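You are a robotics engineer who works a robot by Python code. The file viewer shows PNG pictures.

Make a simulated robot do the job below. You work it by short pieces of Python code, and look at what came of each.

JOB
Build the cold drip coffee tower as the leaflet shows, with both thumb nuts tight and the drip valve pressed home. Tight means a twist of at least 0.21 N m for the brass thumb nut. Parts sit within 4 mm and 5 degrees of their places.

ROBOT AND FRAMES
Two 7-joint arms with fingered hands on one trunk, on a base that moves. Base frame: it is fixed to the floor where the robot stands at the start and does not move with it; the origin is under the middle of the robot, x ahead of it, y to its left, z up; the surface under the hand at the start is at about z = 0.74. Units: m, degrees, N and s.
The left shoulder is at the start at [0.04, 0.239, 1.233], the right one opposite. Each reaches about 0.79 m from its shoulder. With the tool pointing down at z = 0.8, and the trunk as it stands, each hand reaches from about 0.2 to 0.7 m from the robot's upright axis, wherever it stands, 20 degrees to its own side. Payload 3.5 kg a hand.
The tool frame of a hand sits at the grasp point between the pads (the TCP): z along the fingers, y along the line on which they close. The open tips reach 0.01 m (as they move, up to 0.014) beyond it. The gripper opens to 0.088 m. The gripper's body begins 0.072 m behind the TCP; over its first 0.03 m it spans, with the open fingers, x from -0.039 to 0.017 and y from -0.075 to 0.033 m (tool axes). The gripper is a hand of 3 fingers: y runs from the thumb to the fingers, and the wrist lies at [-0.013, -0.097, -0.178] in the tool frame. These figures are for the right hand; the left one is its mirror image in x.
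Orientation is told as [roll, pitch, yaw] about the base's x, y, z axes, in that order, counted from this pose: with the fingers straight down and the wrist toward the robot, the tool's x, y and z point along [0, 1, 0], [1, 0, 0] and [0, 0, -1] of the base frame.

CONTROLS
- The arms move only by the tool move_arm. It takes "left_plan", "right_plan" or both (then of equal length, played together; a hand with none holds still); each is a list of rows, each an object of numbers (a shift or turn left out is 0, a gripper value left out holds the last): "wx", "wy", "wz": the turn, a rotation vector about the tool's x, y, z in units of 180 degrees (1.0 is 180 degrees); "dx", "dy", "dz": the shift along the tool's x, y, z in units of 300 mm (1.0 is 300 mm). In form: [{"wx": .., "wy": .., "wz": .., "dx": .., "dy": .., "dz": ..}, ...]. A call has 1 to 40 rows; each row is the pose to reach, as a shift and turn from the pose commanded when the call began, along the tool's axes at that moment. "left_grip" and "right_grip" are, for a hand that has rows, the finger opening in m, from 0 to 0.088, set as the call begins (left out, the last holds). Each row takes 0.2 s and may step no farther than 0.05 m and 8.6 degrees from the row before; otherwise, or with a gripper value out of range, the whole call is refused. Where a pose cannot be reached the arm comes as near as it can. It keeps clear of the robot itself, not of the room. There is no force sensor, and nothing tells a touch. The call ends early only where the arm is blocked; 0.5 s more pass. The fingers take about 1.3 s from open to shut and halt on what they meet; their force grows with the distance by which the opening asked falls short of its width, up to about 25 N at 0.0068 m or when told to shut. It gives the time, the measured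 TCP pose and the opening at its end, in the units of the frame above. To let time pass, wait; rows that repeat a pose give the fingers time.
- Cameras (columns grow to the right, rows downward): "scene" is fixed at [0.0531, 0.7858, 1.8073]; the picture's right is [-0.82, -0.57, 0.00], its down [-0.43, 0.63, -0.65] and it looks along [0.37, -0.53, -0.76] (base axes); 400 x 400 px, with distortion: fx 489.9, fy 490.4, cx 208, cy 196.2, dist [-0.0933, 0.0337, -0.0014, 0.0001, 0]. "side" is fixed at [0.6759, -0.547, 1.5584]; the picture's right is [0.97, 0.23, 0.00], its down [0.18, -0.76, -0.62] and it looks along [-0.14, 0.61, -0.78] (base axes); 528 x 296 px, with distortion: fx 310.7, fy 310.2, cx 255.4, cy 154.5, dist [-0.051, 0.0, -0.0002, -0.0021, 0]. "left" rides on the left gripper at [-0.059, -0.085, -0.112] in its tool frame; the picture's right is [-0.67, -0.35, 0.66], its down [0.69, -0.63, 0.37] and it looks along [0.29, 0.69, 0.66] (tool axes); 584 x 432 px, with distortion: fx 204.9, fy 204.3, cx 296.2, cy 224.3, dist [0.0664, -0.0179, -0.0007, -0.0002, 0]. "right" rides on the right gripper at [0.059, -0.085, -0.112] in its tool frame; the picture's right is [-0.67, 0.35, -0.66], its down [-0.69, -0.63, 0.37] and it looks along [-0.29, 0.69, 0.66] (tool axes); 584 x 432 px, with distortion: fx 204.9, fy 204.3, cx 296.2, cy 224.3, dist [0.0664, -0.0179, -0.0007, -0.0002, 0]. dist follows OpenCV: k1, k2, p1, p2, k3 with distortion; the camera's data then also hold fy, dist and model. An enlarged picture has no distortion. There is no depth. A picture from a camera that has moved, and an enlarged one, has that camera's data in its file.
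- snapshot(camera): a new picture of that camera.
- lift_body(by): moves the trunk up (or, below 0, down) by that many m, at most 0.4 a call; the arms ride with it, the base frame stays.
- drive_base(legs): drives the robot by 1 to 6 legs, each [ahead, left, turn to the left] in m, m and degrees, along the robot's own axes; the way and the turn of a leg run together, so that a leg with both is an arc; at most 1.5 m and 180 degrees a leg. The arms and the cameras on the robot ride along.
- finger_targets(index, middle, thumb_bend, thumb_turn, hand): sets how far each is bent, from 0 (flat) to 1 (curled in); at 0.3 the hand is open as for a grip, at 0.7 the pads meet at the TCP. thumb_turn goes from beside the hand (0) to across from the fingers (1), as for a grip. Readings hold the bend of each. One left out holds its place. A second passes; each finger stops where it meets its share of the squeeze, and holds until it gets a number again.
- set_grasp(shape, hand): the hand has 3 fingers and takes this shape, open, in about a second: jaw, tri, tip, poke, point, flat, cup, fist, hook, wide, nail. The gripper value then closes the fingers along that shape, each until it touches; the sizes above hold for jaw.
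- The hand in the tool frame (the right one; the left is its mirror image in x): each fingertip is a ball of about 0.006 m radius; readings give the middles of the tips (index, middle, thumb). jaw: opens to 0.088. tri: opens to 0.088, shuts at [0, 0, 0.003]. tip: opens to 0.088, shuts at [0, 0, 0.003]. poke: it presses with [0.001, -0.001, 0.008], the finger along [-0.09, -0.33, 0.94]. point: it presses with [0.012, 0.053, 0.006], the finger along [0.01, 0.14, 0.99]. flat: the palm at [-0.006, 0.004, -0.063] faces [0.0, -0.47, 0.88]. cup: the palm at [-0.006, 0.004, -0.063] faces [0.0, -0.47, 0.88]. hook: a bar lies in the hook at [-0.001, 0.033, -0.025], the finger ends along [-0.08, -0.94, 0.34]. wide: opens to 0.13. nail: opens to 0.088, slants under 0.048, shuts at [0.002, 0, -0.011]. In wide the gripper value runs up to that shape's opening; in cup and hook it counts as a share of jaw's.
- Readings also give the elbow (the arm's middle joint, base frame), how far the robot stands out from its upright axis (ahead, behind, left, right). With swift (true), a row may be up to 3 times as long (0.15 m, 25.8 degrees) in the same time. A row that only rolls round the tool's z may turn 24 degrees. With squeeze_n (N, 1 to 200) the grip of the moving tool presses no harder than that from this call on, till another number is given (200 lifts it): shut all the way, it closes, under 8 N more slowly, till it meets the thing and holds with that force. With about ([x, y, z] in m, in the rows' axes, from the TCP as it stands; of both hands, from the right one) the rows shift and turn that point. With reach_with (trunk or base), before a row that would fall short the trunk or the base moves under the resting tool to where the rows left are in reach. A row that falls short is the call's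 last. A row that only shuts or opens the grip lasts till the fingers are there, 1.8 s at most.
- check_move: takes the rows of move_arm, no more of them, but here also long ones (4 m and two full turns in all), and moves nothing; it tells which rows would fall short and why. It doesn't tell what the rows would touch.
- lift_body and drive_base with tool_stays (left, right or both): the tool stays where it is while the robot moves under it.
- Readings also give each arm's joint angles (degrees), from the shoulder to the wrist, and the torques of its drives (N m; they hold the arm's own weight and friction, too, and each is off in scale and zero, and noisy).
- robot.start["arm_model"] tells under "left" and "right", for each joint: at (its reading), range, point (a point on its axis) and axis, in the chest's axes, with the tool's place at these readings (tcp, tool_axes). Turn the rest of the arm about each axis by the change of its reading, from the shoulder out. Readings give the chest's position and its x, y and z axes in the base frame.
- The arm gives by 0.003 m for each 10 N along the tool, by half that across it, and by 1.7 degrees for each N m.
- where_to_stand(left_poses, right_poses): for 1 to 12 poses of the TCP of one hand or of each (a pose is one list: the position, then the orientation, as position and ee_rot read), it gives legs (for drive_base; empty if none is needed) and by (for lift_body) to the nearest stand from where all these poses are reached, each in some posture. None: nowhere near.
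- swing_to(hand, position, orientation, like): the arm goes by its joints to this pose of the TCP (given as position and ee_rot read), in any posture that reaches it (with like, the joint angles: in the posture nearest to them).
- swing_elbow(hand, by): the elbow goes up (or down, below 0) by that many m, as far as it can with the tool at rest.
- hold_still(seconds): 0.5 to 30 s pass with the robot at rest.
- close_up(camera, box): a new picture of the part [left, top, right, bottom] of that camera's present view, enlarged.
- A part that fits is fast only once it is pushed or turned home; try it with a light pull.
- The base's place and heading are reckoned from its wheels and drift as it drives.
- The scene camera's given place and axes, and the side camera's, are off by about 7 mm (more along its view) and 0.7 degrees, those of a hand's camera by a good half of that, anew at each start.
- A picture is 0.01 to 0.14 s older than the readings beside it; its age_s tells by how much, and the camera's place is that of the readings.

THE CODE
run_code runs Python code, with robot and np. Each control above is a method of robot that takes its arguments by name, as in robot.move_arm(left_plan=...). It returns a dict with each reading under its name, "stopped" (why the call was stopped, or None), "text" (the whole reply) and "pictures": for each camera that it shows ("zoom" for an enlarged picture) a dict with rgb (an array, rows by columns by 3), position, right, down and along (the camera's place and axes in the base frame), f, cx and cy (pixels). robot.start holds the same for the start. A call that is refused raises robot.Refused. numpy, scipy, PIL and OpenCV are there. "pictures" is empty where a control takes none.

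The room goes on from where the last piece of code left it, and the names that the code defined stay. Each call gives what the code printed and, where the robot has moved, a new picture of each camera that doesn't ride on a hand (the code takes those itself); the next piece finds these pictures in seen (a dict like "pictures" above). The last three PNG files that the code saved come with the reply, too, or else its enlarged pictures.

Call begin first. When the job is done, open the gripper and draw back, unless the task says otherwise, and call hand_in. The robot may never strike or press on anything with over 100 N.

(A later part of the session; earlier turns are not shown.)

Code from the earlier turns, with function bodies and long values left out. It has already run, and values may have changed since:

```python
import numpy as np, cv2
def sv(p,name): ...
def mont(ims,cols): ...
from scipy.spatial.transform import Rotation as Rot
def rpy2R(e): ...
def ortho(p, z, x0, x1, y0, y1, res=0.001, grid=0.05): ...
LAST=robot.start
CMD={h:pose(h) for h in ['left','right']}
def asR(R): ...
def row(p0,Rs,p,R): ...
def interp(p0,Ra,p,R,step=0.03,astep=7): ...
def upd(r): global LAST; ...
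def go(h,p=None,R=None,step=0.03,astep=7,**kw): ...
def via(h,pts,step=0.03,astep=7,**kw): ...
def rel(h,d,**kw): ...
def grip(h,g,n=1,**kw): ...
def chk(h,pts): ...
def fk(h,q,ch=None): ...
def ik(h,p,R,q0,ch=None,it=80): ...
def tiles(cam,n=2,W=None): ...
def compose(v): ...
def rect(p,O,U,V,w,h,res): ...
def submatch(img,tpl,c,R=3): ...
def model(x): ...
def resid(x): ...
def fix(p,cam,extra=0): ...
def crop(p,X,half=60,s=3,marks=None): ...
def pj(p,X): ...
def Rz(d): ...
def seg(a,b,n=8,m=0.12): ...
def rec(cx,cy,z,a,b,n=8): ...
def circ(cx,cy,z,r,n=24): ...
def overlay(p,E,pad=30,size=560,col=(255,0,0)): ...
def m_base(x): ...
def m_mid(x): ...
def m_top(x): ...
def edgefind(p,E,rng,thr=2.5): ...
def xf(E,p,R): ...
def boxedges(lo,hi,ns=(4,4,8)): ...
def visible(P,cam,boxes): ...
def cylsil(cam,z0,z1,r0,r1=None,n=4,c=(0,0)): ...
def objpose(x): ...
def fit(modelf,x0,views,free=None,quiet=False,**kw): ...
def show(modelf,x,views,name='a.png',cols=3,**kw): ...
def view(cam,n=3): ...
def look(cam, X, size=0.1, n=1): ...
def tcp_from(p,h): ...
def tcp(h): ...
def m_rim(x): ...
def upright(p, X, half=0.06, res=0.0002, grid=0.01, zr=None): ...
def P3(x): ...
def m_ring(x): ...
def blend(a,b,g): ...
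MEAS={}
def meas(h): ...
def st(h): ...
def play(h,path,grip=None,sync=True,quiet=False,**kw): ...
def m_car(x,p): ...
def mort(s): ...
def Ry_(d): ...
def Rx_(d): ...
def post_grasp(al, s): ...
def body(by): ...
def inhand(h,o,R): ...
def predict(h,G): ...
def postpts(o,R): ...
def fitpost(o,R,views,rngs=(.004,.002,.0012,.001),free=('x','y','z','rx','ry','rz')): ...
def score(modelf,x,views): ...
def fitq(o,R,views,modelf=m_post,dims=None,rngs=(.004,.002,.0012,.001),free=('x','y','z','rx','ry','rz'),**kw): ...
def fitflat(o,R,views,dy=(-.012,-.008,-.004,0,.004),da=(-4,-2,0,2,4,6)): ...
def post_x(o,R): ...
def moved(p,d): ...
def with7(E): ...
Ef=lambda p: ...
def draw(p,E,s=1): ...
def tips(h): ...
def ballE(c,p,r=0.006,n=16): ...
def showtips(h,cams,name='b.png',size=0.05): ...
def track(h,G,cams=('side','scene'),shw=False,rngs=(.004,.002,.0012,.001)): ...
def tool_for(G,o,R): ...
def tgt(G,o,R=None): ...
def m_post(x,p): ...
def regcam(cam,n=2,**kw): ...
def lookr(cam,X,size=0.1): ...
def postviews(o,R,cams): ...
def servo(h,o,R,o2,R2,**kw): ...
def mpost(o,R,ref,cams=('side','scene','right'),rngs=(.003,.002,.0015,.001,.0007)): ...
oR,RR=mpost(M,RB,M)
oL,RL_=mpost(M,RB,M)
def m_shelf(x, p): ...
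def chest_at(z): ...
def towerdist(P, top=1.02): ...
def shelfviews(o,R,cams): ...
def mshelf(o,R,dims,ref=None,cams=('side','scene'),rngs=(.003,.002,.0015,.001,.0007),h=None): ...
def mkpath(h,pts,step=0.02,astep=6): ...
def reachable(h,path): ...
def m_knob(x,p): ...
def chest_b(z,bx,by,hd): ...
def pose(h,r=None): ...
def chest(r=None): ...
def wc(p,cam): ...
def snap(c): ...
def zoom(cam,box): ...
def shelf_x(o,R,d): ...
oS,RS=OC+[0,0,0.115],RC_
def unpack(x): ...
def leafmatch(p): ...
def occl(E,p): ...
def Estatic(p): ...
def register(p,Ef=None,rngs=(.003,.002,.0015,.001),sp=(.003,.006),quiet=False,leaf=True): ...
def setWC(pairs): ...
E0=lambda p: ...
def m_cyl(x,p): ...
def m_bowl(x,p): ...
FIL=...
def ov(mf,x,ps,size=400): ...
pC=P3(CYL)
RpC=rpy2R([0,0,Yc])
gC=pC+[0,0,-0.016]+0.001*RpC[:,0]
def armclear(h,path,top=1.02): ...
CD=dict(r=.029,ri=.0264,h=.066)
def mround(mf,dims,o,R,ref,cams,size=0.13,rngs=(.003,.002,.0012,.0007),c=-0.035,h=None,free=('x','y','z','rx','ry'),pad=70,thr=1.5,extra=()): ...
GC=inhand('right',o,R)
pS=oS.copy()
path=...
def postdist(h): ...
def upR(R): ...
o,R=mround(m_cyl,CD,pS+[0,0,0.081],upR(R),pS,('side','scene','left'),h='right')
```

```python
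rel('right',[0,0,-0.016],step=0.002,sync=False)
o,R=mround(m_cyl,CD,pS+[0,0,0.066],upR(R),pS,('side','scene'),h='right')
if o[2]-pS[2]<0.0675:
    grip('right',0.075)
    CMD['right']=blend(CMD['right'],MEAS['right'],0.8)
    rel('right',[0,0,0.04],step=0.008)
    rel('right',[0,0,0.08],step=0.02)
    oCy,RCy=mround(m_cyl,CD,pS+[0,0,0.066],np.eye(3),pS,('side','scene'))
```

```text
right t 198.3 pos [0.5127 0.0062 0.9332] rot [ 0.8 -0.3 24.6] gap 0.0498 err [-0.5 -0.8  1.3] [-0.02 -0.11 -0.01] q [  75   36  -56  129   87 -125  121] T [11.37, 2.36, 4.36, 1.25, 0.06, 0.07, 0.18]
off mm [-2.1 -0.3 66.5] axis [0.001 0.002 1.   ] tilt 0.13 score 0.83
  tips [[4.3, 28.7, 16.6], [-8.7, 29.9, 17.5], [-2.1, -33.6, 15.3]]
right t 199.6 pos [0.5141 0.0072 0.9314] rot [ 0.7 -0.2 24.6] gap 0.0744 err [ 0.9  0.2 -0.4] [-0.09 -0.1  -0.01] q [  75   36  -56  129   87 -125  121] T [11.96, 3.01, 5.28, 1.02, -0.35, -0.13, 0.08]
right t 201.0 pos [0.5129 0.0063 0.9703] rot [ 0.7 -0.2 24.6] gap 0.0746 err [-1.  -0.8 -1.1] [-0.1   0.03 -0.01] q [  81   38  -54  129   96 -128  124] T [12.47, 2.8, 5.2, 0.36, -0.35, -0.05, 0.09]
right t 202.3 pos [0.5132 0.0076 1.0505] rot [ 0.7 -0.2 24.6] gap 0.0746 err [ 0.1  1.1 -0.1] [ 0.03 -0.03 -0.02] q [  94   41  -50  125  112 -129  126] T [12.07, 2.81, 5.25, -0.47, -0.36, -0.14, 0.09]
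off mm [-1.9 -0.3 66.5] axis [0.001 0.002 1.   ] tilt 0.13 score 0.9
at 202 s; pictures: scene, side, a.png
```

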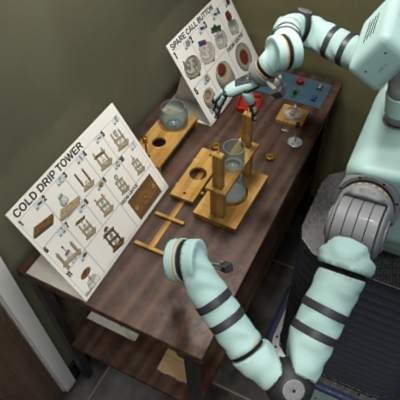

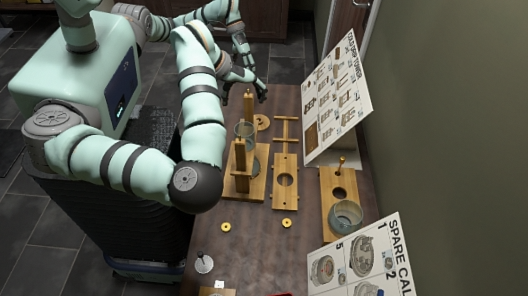

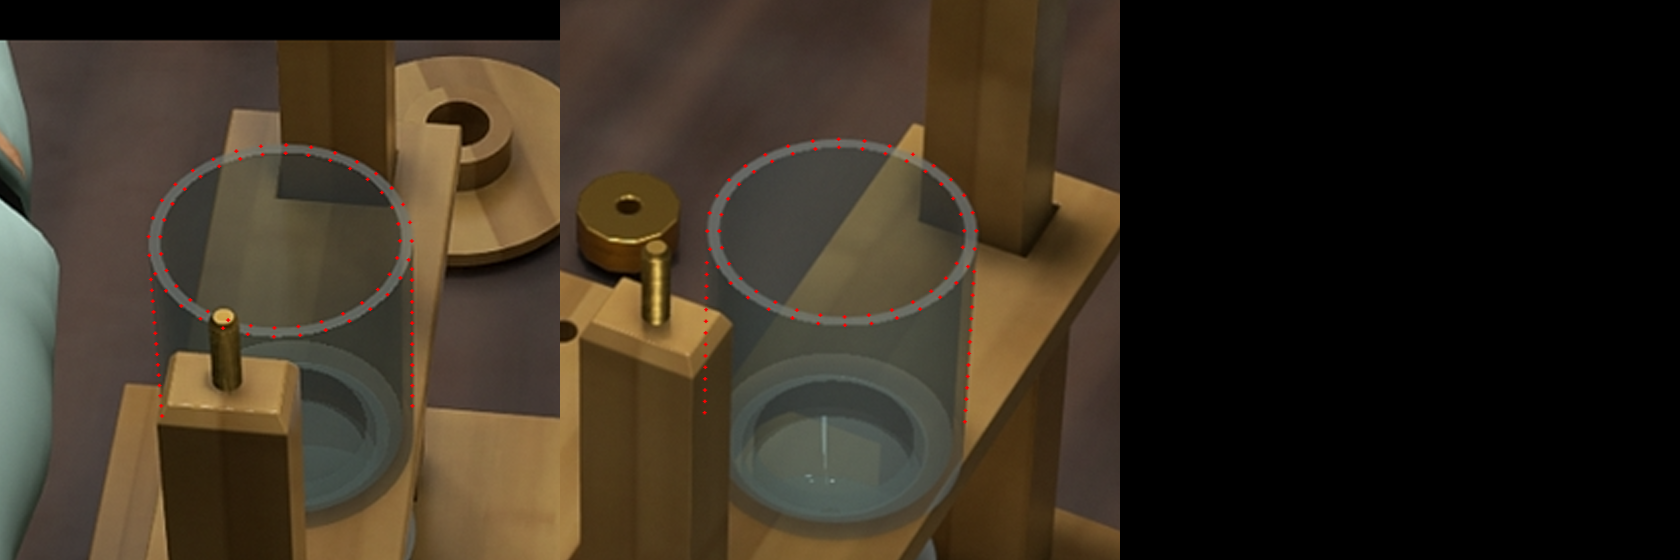

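```python
T=CMD['right'][1]
go('right',oCy+[0,0,0.02]+0.001*T[:,0],None,step=0.02,quiet=True)
go('right',oCy+[0,0,-0.015]+0.001*T[:,0],None,step=0.008)
grip('right',0.0,squeeze_n=8)
o,R=mround(m_cyl,CD,oCy,np.eye(3),pS,('side','scene'),h='right')
for k in range(3):
    e=pS-o; e[2]=0.0
    if np.linalg.norm(e)<0.0005: break
    rel('right',e+[0,0,0.0005*(k==0)],sync=False,quiet=True)
    o,R=mround(m_cyl,CD,o+e*0.7,np.eye(3),pS,('side','scene'))
grip('right',0.075)
CMD['right']=blend(CMD['right'],MEAS['right'],0.8)
rel('right',[0,0,0.04],step=0.008,quiet=True)
rel('right',[0,0,0.08],step=0.02)
oCy,RCy=mround(m_cyl,CD,o,np.eye(3),pS,('side','scene'))
```

```text
right t 205.1 pos [0.5128 0.0095 0.9332] rot [ 0.7 -0.2 24.6] gap 0.0746 err [-1.1  1.5  0.8] [ 0.02 -0.05  0.02] q [  76   36  -56  129   88 -126  122] T [11.57, 2.31, 4.84, 1.36, -0.42, -0.07, 0.13]
right t 206.4 pos [0.5127 0.0095 0.9333] rot [ 0.7 -0.2 24.6] gap 0.052 err [-0.3  0.3  0.2] [0.01 0.01 0.01] q [  76   36  -56  129   88 -126  122] T [12.07, 3.03, 5.08, 1.2, -0.24, -0.17, 0.14]
off mm [-2.  -0.3 66.5] axis [-0.     0.001  1.   ] tilt 0.06 score 0.81
  tips [[6.8, 31.5, 17.2], [-6.6, 32.5, 17.1], [2.9, -32.3, 17.4]]
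off mm [ 0.2  0.3 66.7] axis [ 0.004 -0.     1.   ] tilt 0.23 score 0.79
right t 208.2 pos [0.5145 0.0086 0.9341] rot [ 0.6 -0.2 24.6] gap 0.0758 err [-0.4 -0.9  0.6] [-0.07  0.01 -0.02] q [  76   36  -56  128   88 -126  121] T [11.89, 2.49, 5.26, 1.21, -0.36, -0.13, 0.07]
right t 210.9 pos [0.5143 0.0079 1.0535] rot [ 0.7 -0.2 24.6] gap 0.0759 err [-0.8 -0.9 -0.9] [0.09 0.05 0.09] q [  95   41  -50  125  112 -129  125] T [11.86, 3.49, 5.3, -0.88, -0.43, -0.15, 0.07]
off mm [-0.1  0.1 66.5] axis [0.    0.002 1.   ] tilt 0.12 score 0.88
at 211 s; pictures: scene, side, a.png
```

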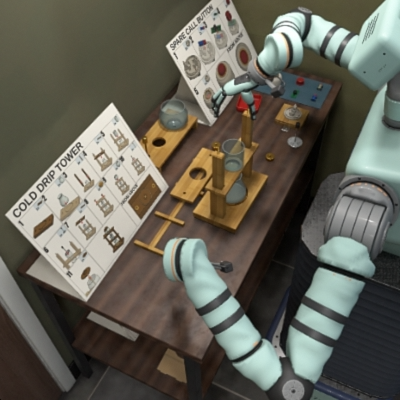

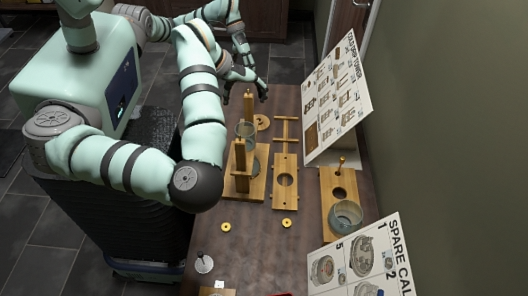

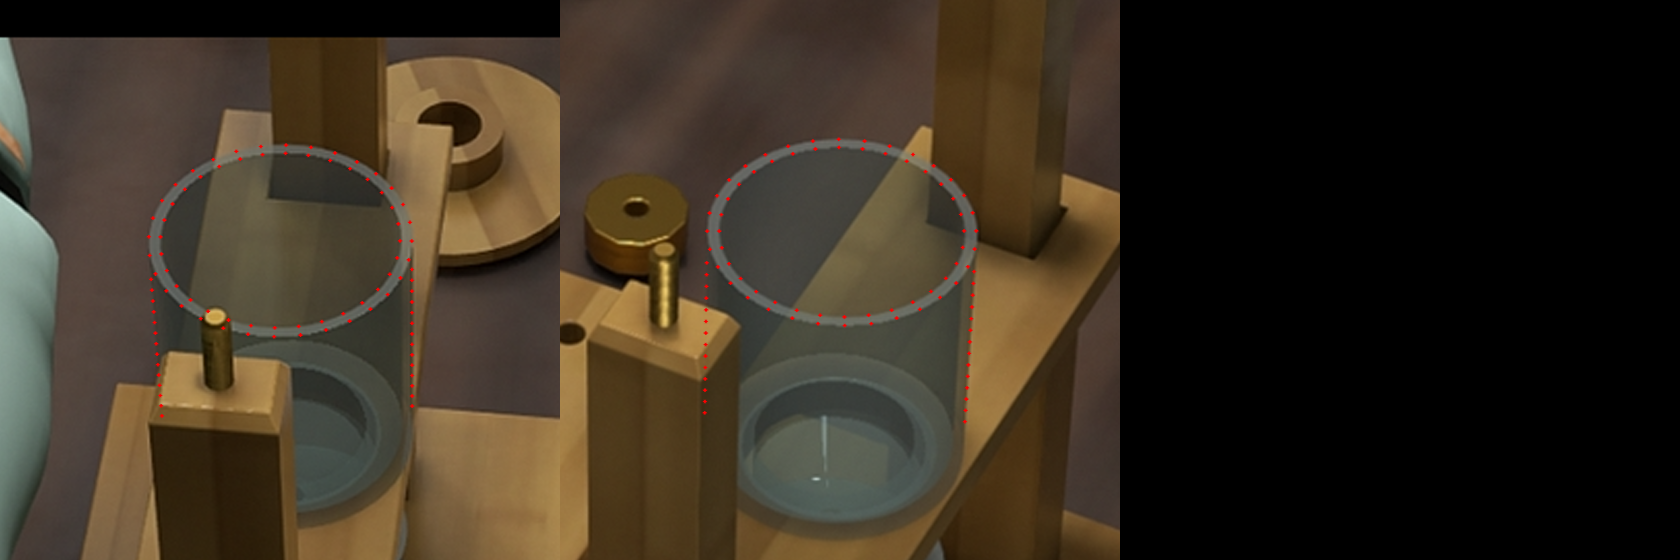

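```python
body(0.10)
pF=P3(FIL); RpF=rpy2R([0,0,30])
path=mkpath('right',[(CMD['right'][0]+[0,0,0.03],None),([0.53,-0.22,1.07],RpF),(pF+[0,0,0.08],RpF)])
armclear('right',path+[(pF,RpF)])
if reachable('right',path+[(pF,RpF)]):
    play('right',path); print(LAST['right_elbow'])
    ims=[]
    for sh in ('jaw','tri','tip'):
        upd(robot.set_grasp(shape=sh,hand='right'))
        for g_ in (0.028,0.012):
            grip('right',g_,quiet=True); print(sh,g_,LAST['right_finger_gap'],(np.array(LAST['right_fingertips'])*1000).round(1).tolist())
        meas('right'); ims+=[look('right',MEAS['right'][0],0.08)['rgb'],look('side',MEAS['right'][0],0.08)['rgb'],look('scene',MEAS['right'][0],0.08)['rgb']]
    sv(mont(ims,3),'a.png')
```

```text
None [0.0871, -0.0406, 1.2158] [0.9868, 0.1438, -0.0743] [-0.291, 0.163] [0.0918, -0.0418, 8.5]
left t 213.1 pos [0.4215 0.344  0.899 ] rot [ -0.   -0.  -41.7] gap 0.0834 err [ 0.5  0.6 -1.6] [-0.09  0.01 -0.01] q [   2   38   13  114   99 -104   -6] T [5.87, 6.97, 4.68, 3.17, 0.34, 0.43, 0.04]
right t 213.1 pos [0.5143 0.0083 1.0522] rot [ 0.7 -0.2 24.6] gap 0.0759 err [-0.1  0.2 -1.5] [-0.03 -0.02  0.02] q [  69   34  -53  122   86 -122  112] T [13.17, 3.18, 5.82, 1.43, -0.22, -0.13, 0.08]
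model: least arm-axis distance to tower 0.182, worst ik 0.0000, elbow y -0.53..-0.31 [-13.  46.  -6. 121.  60. -65.  18.]
right t 219.0 pos [ 0.4772 -0.308   0.9011] rot [ 0.2 -0.1 30.3] gap 0.0759 err [ 1.4 -0.5  0.9] [ 0.22 -0.01  0.25] q [-11  54   2 132  71 -77  30] T [2.88, 6.5, 4.32, 3.08, -0.02, 0.21, 0.06]
[0.1605, -0.5207, 1.0383]
jaw 0.028 0.0274 [[5.7, 20.1, 3.1], [-10.3, 19.8, 2.9], [-0.3, -20.6, 2.2]]
jaw 0.012 0.0147 [[5.3, 8.4, 2.5], [-9.5, 12.3, 3.0], [-0.1, -9.6, 1.1]]
tri 0.028 0.0288 [[6.7, 19.0, 4.1], [-6.1, 20.2, 1.9], [0.4, -20.3, 1.8]]
tri 0.012 0.011 [[7.8, 12.1, 2.5], [-6.7, 11.6, 4.4], [0.1, -12.2, 2.4]]
tip 0.028 0.0271 [[0.7, 19.4, 2.8], [-7.0, -4.2, -40.4], [0.1, -19.4, 2.4]]
tip 0.012 0.0143 [[-0.1, 11.9, 3.3], [-7.1, -2.8, -39.1], [-0.2, -11.6, 2.4]]
at 231 s; pictures: scene, side, a.png
```

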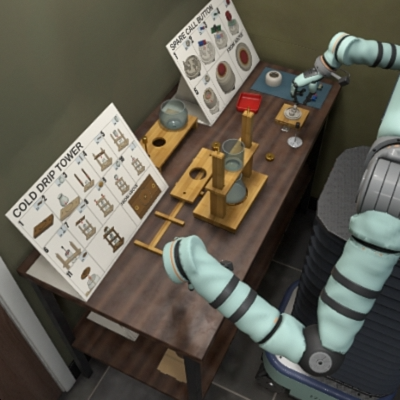

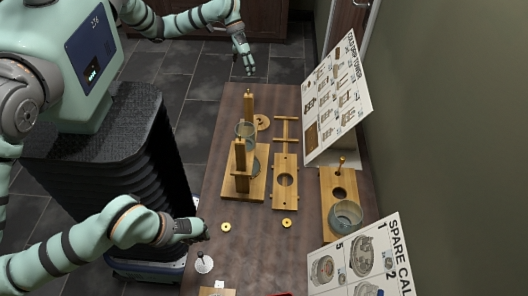

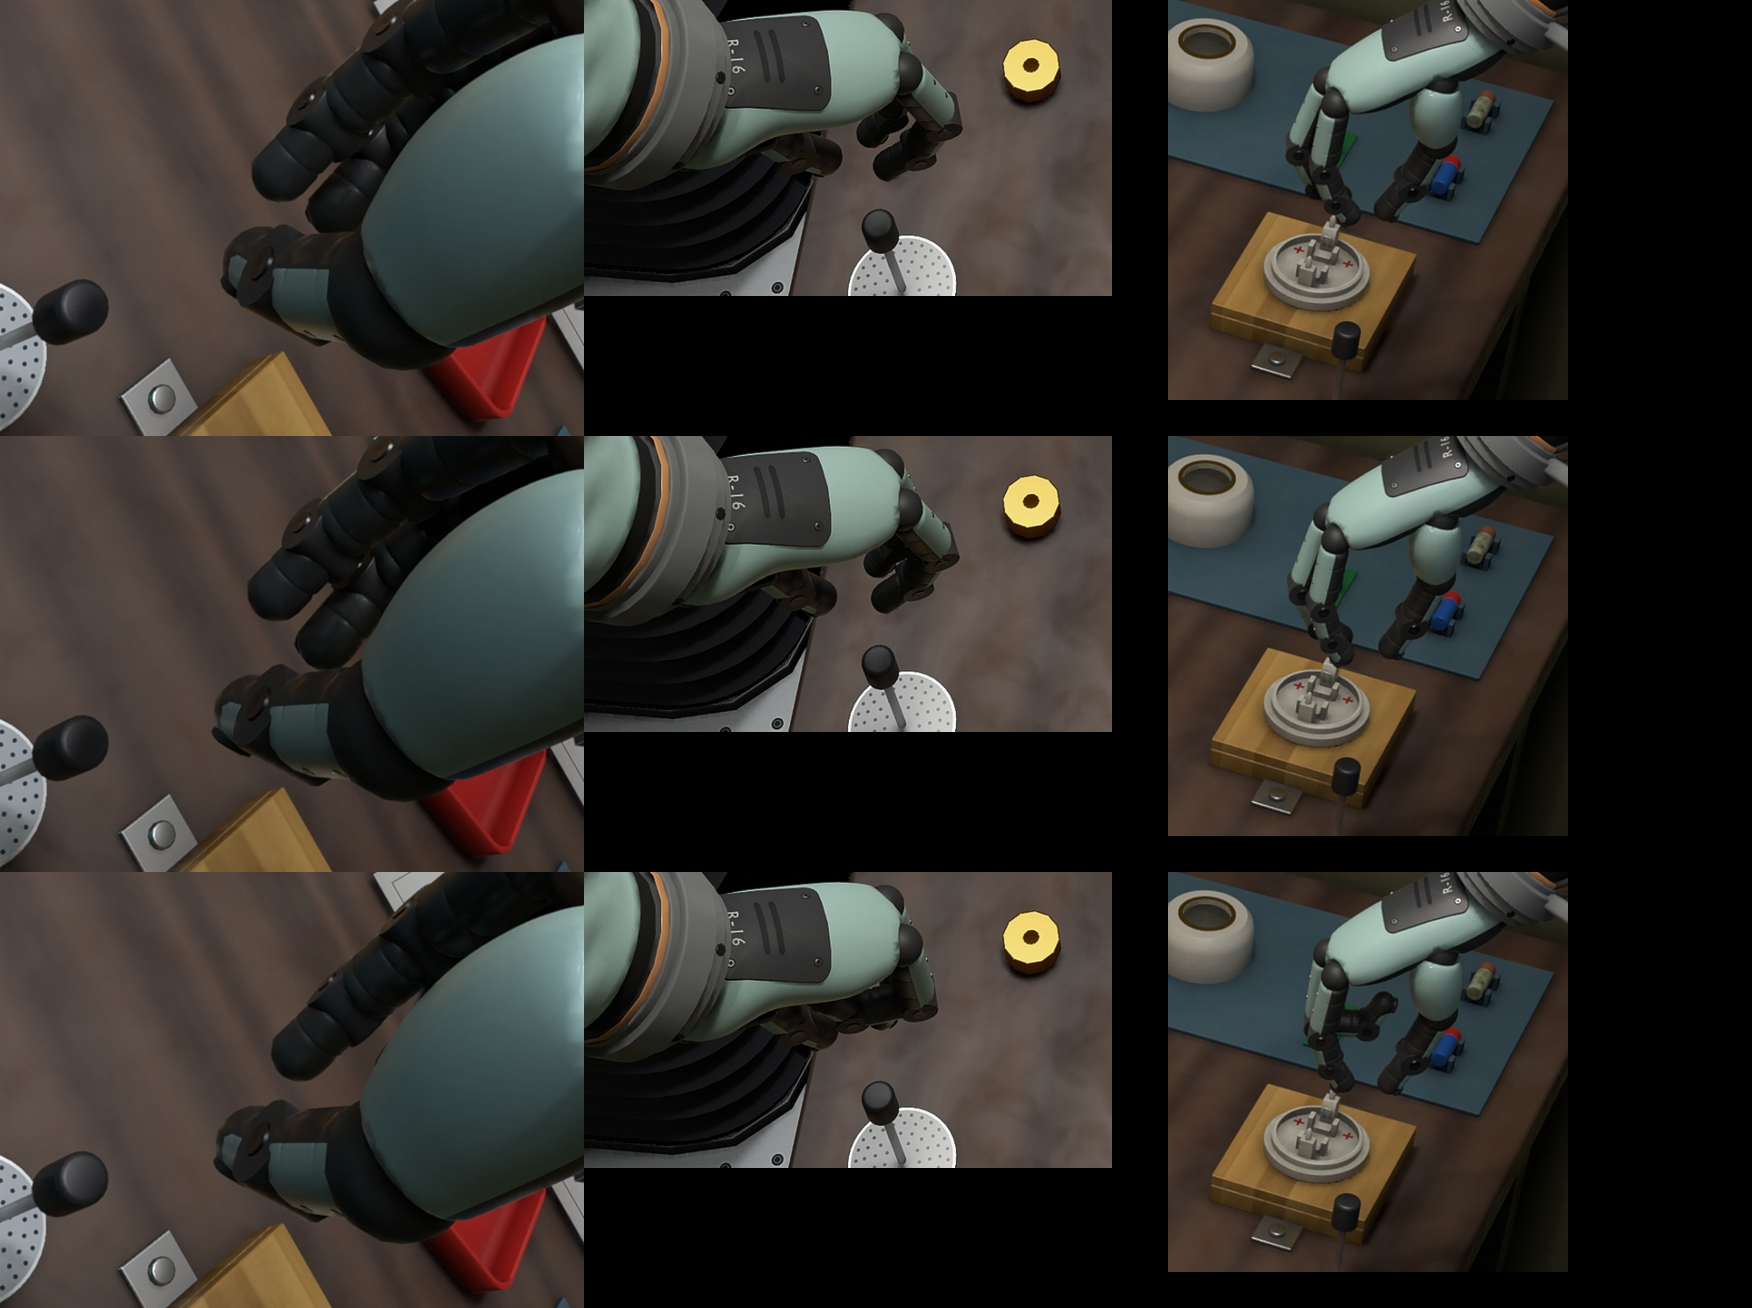

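```python
upd(robot.set_grasp(shape='tri',hand='right')); grip('right',0.034,quiet=True)
FD=dict(rk=.0068,hk=.016,rr=.0019,Lr=.07,rd=.0241,H=.0786)
o,R=mround(m_knob,FD,pF,np.eye(3),pF,('side','scene'),size=0.1,free=('x','y','z'),thr=2.5); pF=o
gF=pF+[0,0,-0.0045]-0.0008*RpF[:,1]
go('right',gF+[0,0,0.025],RpF,step=0.015)
go('right',gF,RpF,step=0.006)
print(((tips('right')-pF)@RpF*1000).round(1))
showtips('right',['right','side','scene'],size=0.04)
```

```text
off mm [-0.   0.2  0. ] axis [0. 0. 1.] tilt 0.0 score 0.78
right t 235.4 pos [ 0.4765 -0.3068  0.8409] rot [ 0.3 -0.  30.2] gap 0.0338 err [1.4 0.9 0.2] [0.25 0.09 0.2 ] q [-12  47  -4 125  62 -69  21] T [1.67, 7.19, 4.11, 4.06, 0.06, 0.34, 0.11]
right t 236.8 pos [ 0.4746 -0.3083  0.8158] rot [-0.2 -0.2 29.8] gap 0.0338 err [-0.5 -0.6  0.2] [-0.09 -0.23 -0.24] q [-13  44  -5 122  59 -66  17] T [1.7, 5.94, 3.87, 4.04, 0.0, 0.34, 0.07]
[[  6.9  20.6   6.7]
 [ -8.2  21.3   6.7]
 [ -0.3 -25.3   7.3]]
at 237 s; pictures: scene, side, a.png, b.png
```

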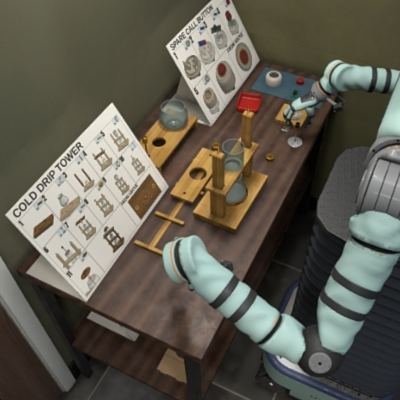

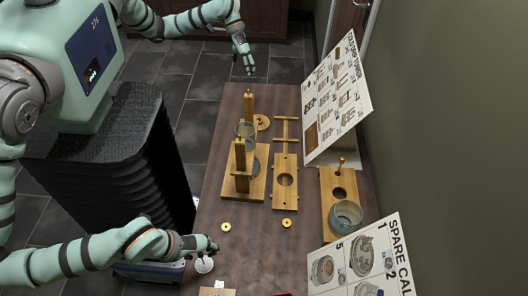

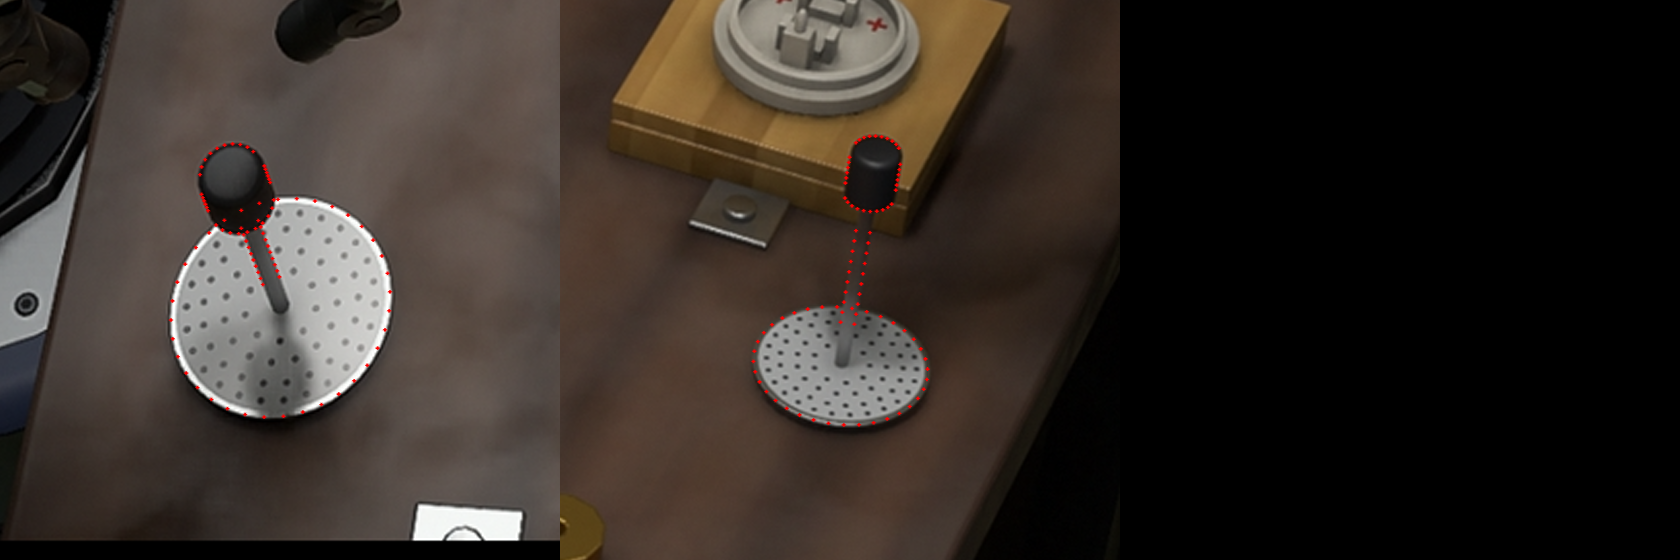

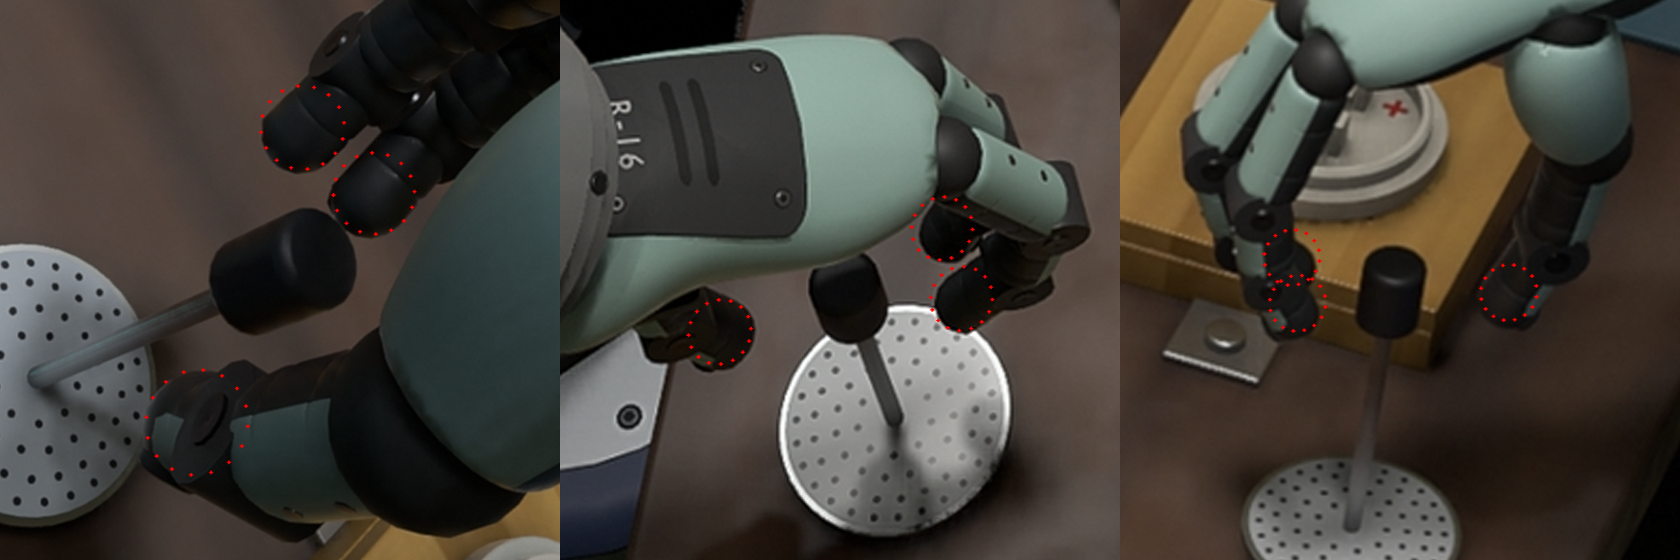

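```python
rel('right',0.0007*RpF[:,1]+0.0004*RpF[:,0],sync=False,quiet=True)
grip('right',0.0,squeeze_n=5)
GF=inhand('right',pF,np.eye(3))
o,R=mround(m_knob,FD,pF,np.eye(3),pF,('side','scene'),size=0.1,thr=2.5,h='right')
GF=inhand('right',o,R)
rel('right',[0,0,0.012],step=0.004)
o,R=mround(m_knob,FD,*predict('right',GF),pF,('side','scene'),size=0.1,thr=2.5,h='right',rngs=(.005,.003,.002,.0012,.0007))
```

```text
right t 238.9 pos [ 0.4731 -0.3074  0.8152] rot [-0.2 -0.  29.7] gap 0.0078 err [-2.   0.1 -0.6] [-0.04  0.07 -0.13] q [-13  44  -5 122  58 -66  17] T [2.51, 5.89, 3.85, 4.36, -0.01, 0.32, 0.1]
off mm [-0.6 -0.7  0.2] axis [ 0.012 -0.012  1.   ] tilt 0.96 score 0.57
  tips [[8.3, 6.8, 8.9], [-6.2, 8.0, 8.1], [1.6, -13.5, 7.6]]
right t 240.0 pos [ 0.4753 -0.3074  0.8271] rot [-0.3 -0.1 29.7] gap 0.0079 err [ 0.2  0.1 -0.7] [-0.11 -0.03 -0.07] q [-13  45  -4 124  60 -68  19] T [1.69, 5.88, 3.36, 3.63, 0.0, 0.41, 0.05]
off mm [-0.4 -1.4 13. ] axis [ 0.027 -0.031  0.999] tilt 2.35 score 0.53
  tips [[8.0, 8.8, 9.8], [-6.5, 10.0, 9.0], [1.0, -9.9, 8.0]]
at 240 s; pictures: scene, side, a.png
```

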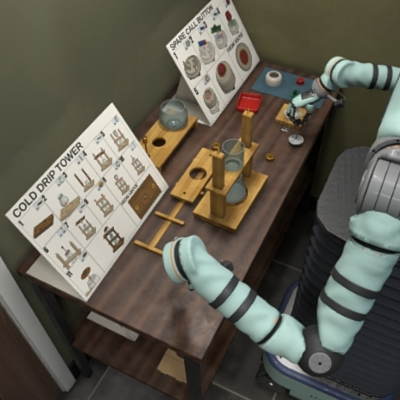

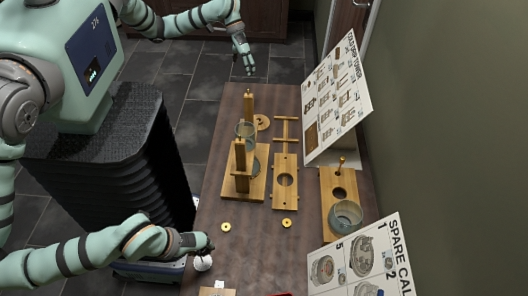

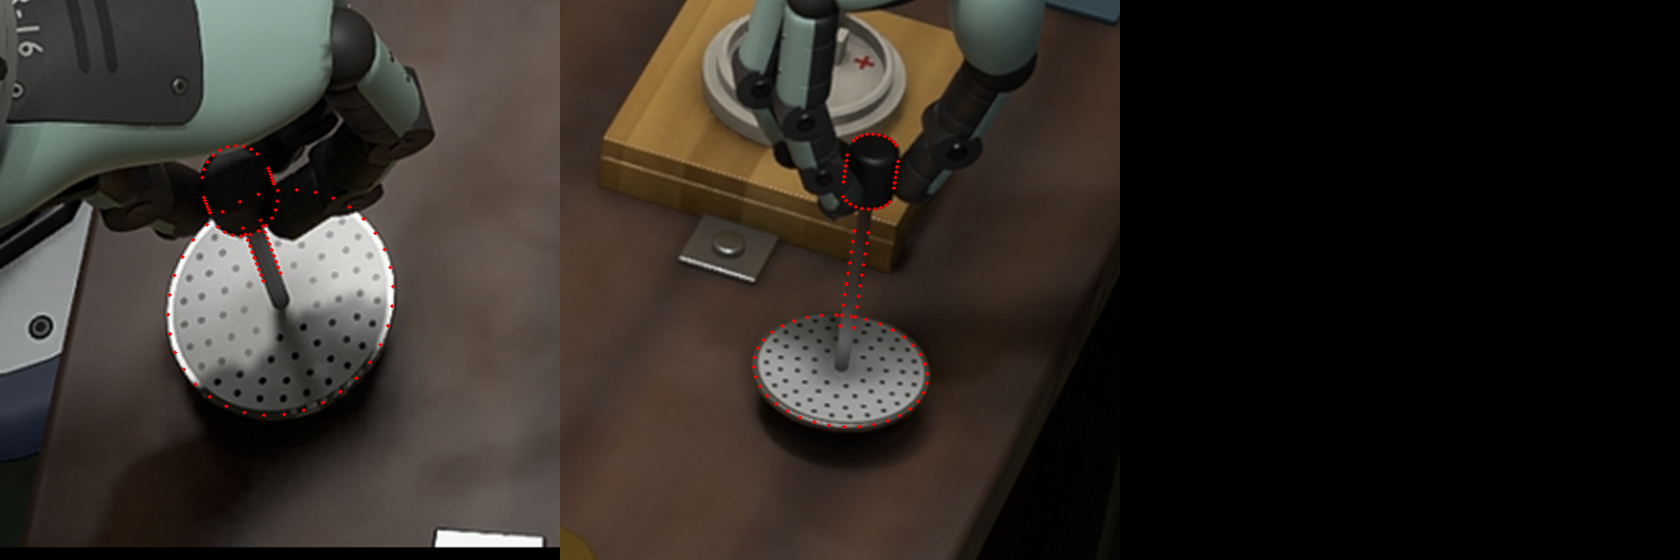

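```python
GF=inhand('right',o,R)
T=CMD['right'][1]
path=mkpath('right',[(CMD['right'][0]+[0,0,0.08],None),([0.53,-0.24,1.11],None),([oCy[0],oCy[1],1.115],None),([oCy[0],oCy[1],1.05],None)])
if reachable('right',path+[([oCy[0],oCy[1],0.96],T)]):
    play('right',path); print(LAST['right_elbow'],postdist('right'))
    o,R=mround(m_knob,FD,*predict('right',GF),oCy,('side','scene'),size=0.1,thr=2.5,h='right',rngs=(.005,.003,.002,.0012,.0007))
```

```text
right t 247.7 pos [0.5155 0.0079 1.0492] rot [-0.2 -0.1 29.7] gap 0.0052 err [-0.6  0.4 -0.8] [ 0.07  0.03 -0.05] q [  70   36  -54  122   84 -115  104] T [12.53, 3.19, 5.51, 1.5, -0.31, -0.12, 0.05]
[0.4658, -0.3229, 1.1455] [np.float64(0.215), np.float64(0.185)]
off mm [  2.1  -0.2 106.6] axis [0.029 0.015 0.999] tilt 1.87 score 0.71
  tips [[8.5, 6.4, 8.3], [-5.5, 6.6, 8.3], [1.3, -12.8, 8.0]]
at 248 s; pictures: scene, side, a.png
```

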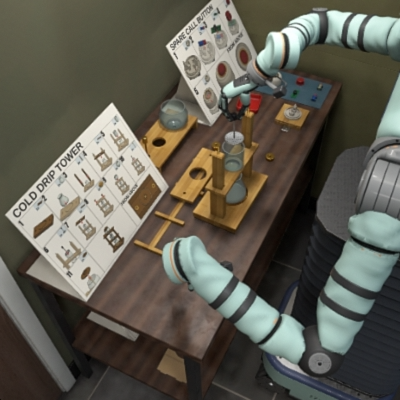

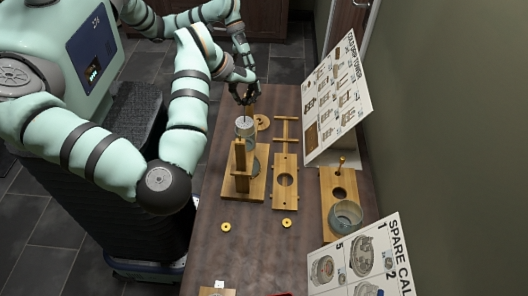

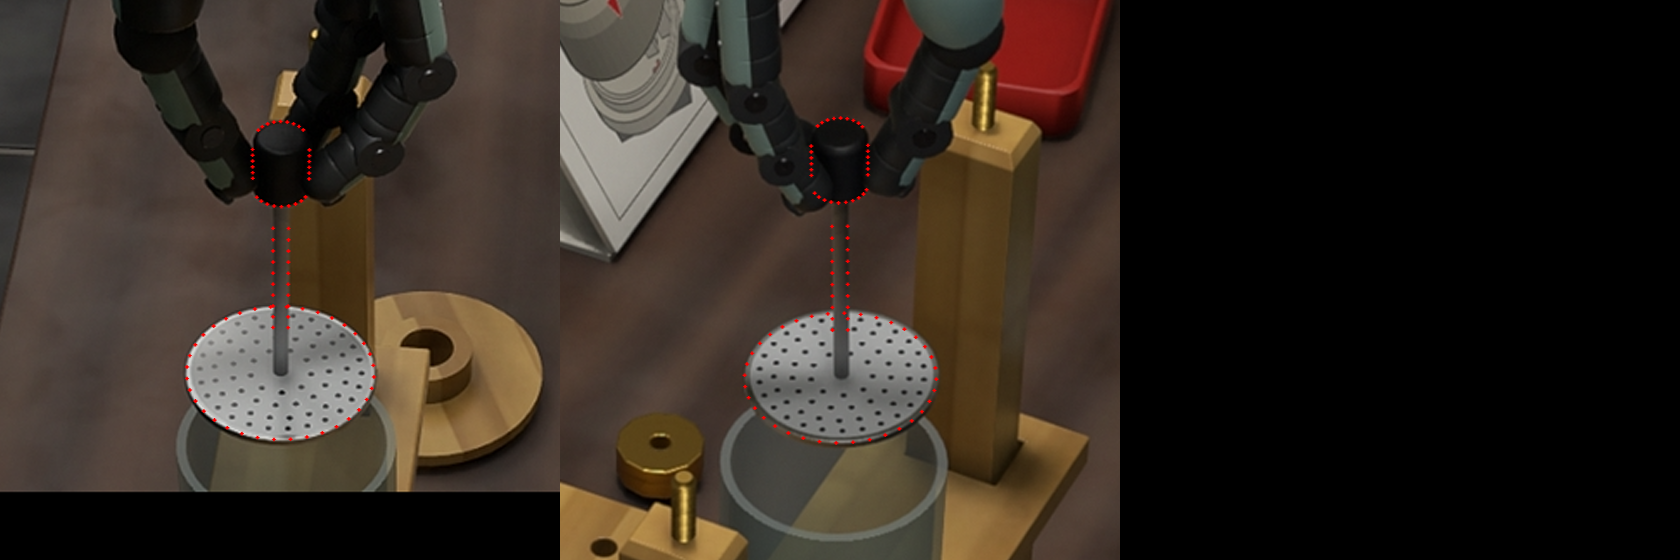

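```python
def mfil(o,R,**kw):
    o,R=mround(m_knob,FD,o,R,oCy,('side','scene'),size=0.1,thr=2.5,h='right',**kw); print('  disc off',((o-R[:,2]*0.080-oCy)*1000).round(1)); return o,R
servo('right',o,R,oCy+[0,0,0.088],upR(R),step=0.006)
o,R=mfil(oCy+[0,0,0.088],upR(R))
servo('right',o,R,oCy+[0,0,0.085],upR(R),step=0.006)
o,R=mfil(oCy+[0,0,0.085],upR(R))
```

```text
right t 248.8 pos [0.5135 0.0071 1.0306] rot [-0.1 -1.9 29.7] gap 0.0052 err [-0.1 -1.  -0.1] [ 0.1   0.15 -0.04] q [  67   36  -55  123   78 -113  103] T [11.95, 2.37, 4.99, 1.92, -0.41, -0.02, 0.17]
off mm [ 0.3 -1.2 88.8] axis [ 0.004 -0.005  1.   ] tilt 0.33 score 0.7
  tips [[8.7, 6.1, 9.0], [-5.3, 6.3, 9.0], [1.5, -13.1, 8.7]]
  disc off [ 0.  -0.8  8.8]
right t 249.4 pos [0.5142 0.0091 1.0265] rot [-0.6 -1.9 29.7] gap 0.0052 err [ 0.8 -0.1 -0.4] [-0.09  0.12 -0.05] q [  67   35  -56  123   78 -114  103] T [12.49, 2.42, 5.21, 1.57, -0.38, -0.03, 0.13]
off mm [-0.3  1.2 84.3] axis [-0.002  0.004  1.   ] tilt 0.23 score 0.69
  tips [[7.8, 7.0, 8.7], [-6.2, 7.2, 8.7], [0.6, -12.2, 8.4]]
  disc off [-0.2  0.9  4.3]
at 249 s; pictures: scene, side, a.png
```

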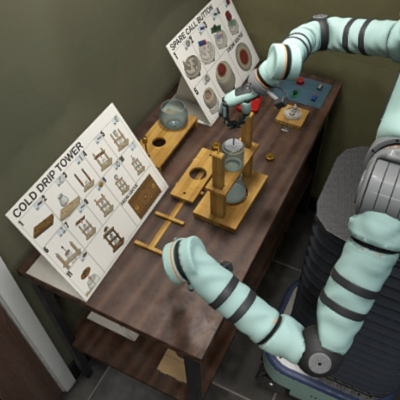

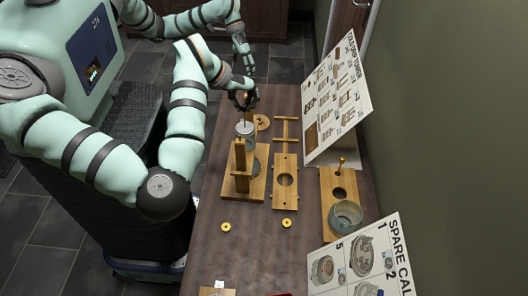

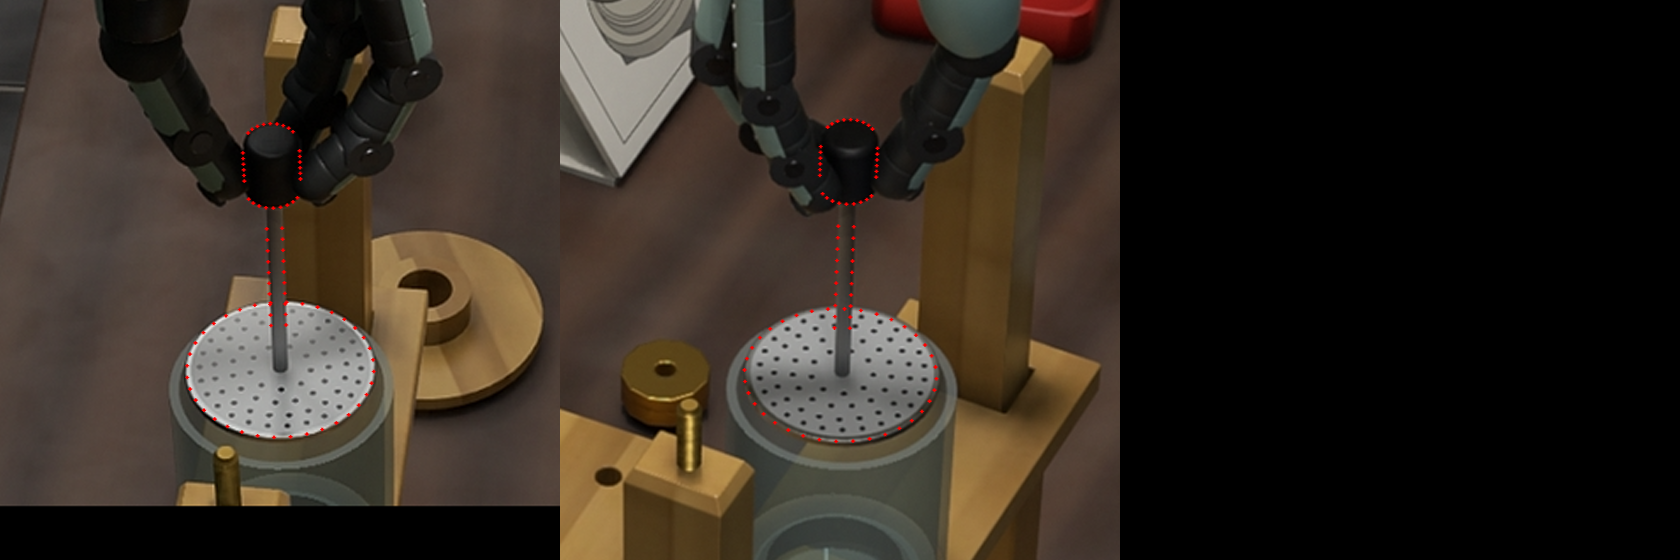

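```python
rel('right',[0.0001,-0.0007,-0.015],step=0.002,sync=False)
o,R=mfil(o+[0,-0.0007,-0.015],R)
if abs(o[2]-oCy[2]-0.069)<0.003:
    e=oCy-(o-R[:,2]*0.08); rel('right',[e[0]*.7,e[1]*.7,oCy[2]+0.024-o[2]],step=0.004,sync=False)
    o,R=mfil(oCy+[0,0,0.024],R)
```

```text
right t 251.5 pos [0.5137 0.0077 1.0122] rot [-0.7 -1.9 29.6] gap 0.0053 err [ 0.3 -0.8  0.3] [-0.12  0.09 -0.09] q [  65   35  -57  123   74 -112  102] T [12.08, 2.83, 5.61, 1.89, -0.4, 0.06, 0.09]
off mm [-0.5 -0.5 69.2] axis [-0.002  0.007  1.   ] tilt 0.41 score 0.69
  tips [[8.2, 6.9, 7.9], [-5.8, 7.1, 7.9], [1.0, -12.3, 7.6]]
  disc off [ -0.3  -1.1 -10.8]
right t 254.1 pos [0.5144 0.0081 0.9682] rot [-0.8 -2.  29.8] gap 0.0053 err [ 0.7 -1.2  1.6] [-0.18 -0.02  0.04] q [  59   34  -60  120   65 -106   98] T [11.72, 1.74, 5.34, 2.19, -0.34, 0.02, 0.14]
off mm [-0.1  0.3 25.3] axis [ 0.02  -0.004  1.   ] tilt 1.15 score 0.62
  tips [[9.1, 5.6, 8.8], [-6.9, 9.1, 8.0], [1.2, -12.3, 6.8]]
  disc off [ -1.6   0.7 -54.7]
at 254 s; pictures: scene, side, a.png
```

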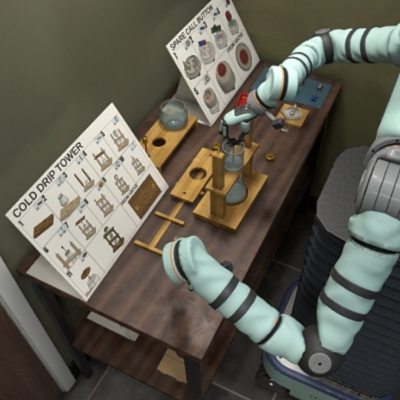

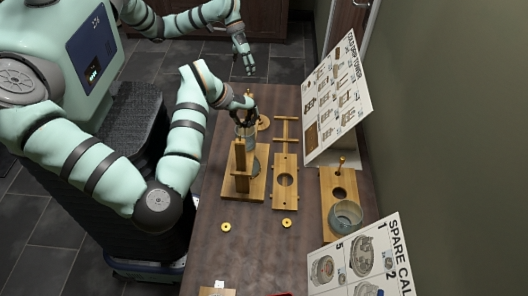

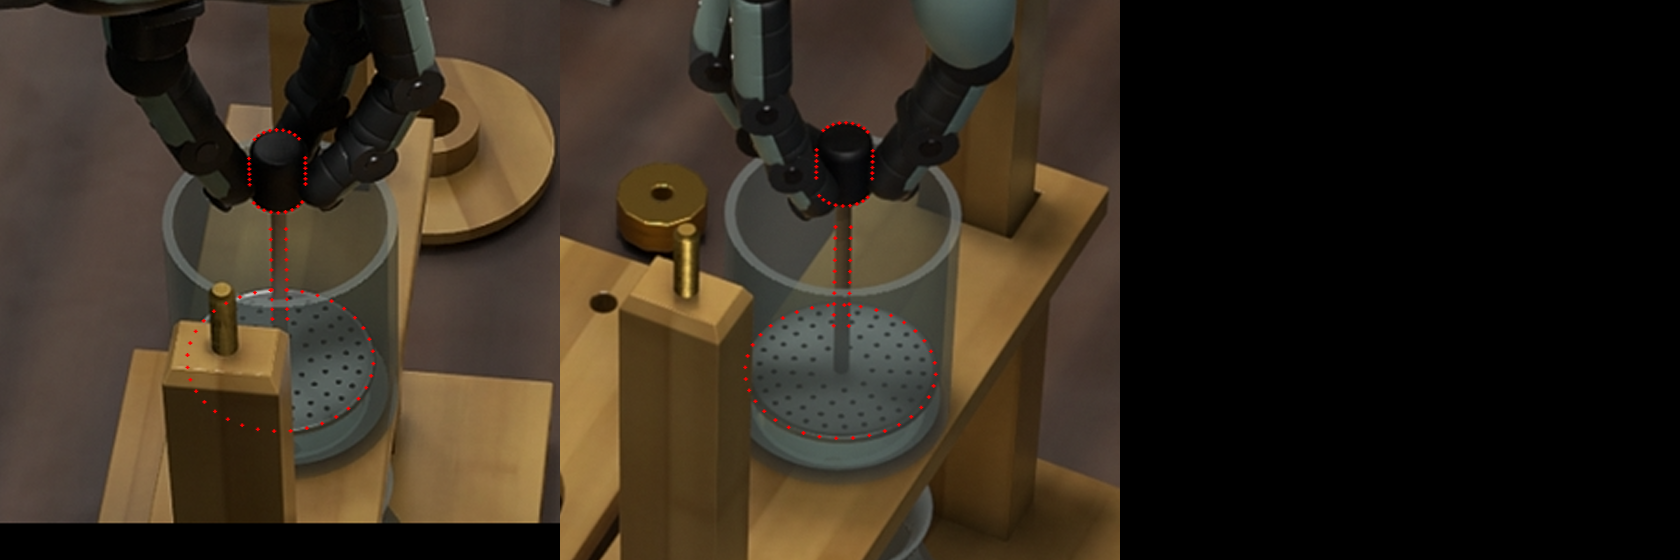

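```python
rel('right',[0.001,-0.0005,-0.004],step=0.002,sync=False)
o,R=mfil(o+[0.001,-0.0005,-0.004],R)
rel('right',[0,0,-0.003],step=0.001,sync=False)
o,R=mfil(o+[0,0,-0.002],R)
```

```text
right t 254.9 pos [0.5152 0.0077 0.9636] rot [-0.6 -1.9 29.7] gap 0.0052 err [ 0.5 -1.1  0.9] [-0.05  0.16 -0.03] q [  59   34  -61  120   64 -106   98] T [12.05, 2.23, 5.19, 2.37, -0.42, -0.03, 0.1]
off mm [ 1.1 -0.3 20.6] axis [ 0.038 -0.005  0.999] tilt 2.18 score 0.54
  tips [[9.4, 5.4, 8.8], [-6.6, 8.9, 8.0], [1.5, -12.5, 6.8]]
  disc off [ -1.9   0.1 -59.3]
right t 255.8 pos [0.515  0.0082 0.9613] rot [-0.6 -2.  29.7] gap 0.0072 err [ 0.3 -0.6  1.6] [-0.06  0.04 -0.02] q [  59   34  -61  120   63 -105   98] T [11.41, 1.68, 4.74, 2.17, -0.06, -0.04, 0.11]
off mm [ 0.4 -0.4 19.2] axis [-0.002 -0.001  1.   ] tilt 0.15 score 0.6
  tips [[9.1, 5.6, 8.4], [-5.6, 8.6, 8.3], [1.9, -11.8, 7.6]]
  disc off [  0.6  -0.3 -60.8]
at 256 s; pictures: scene, side, a.png
```

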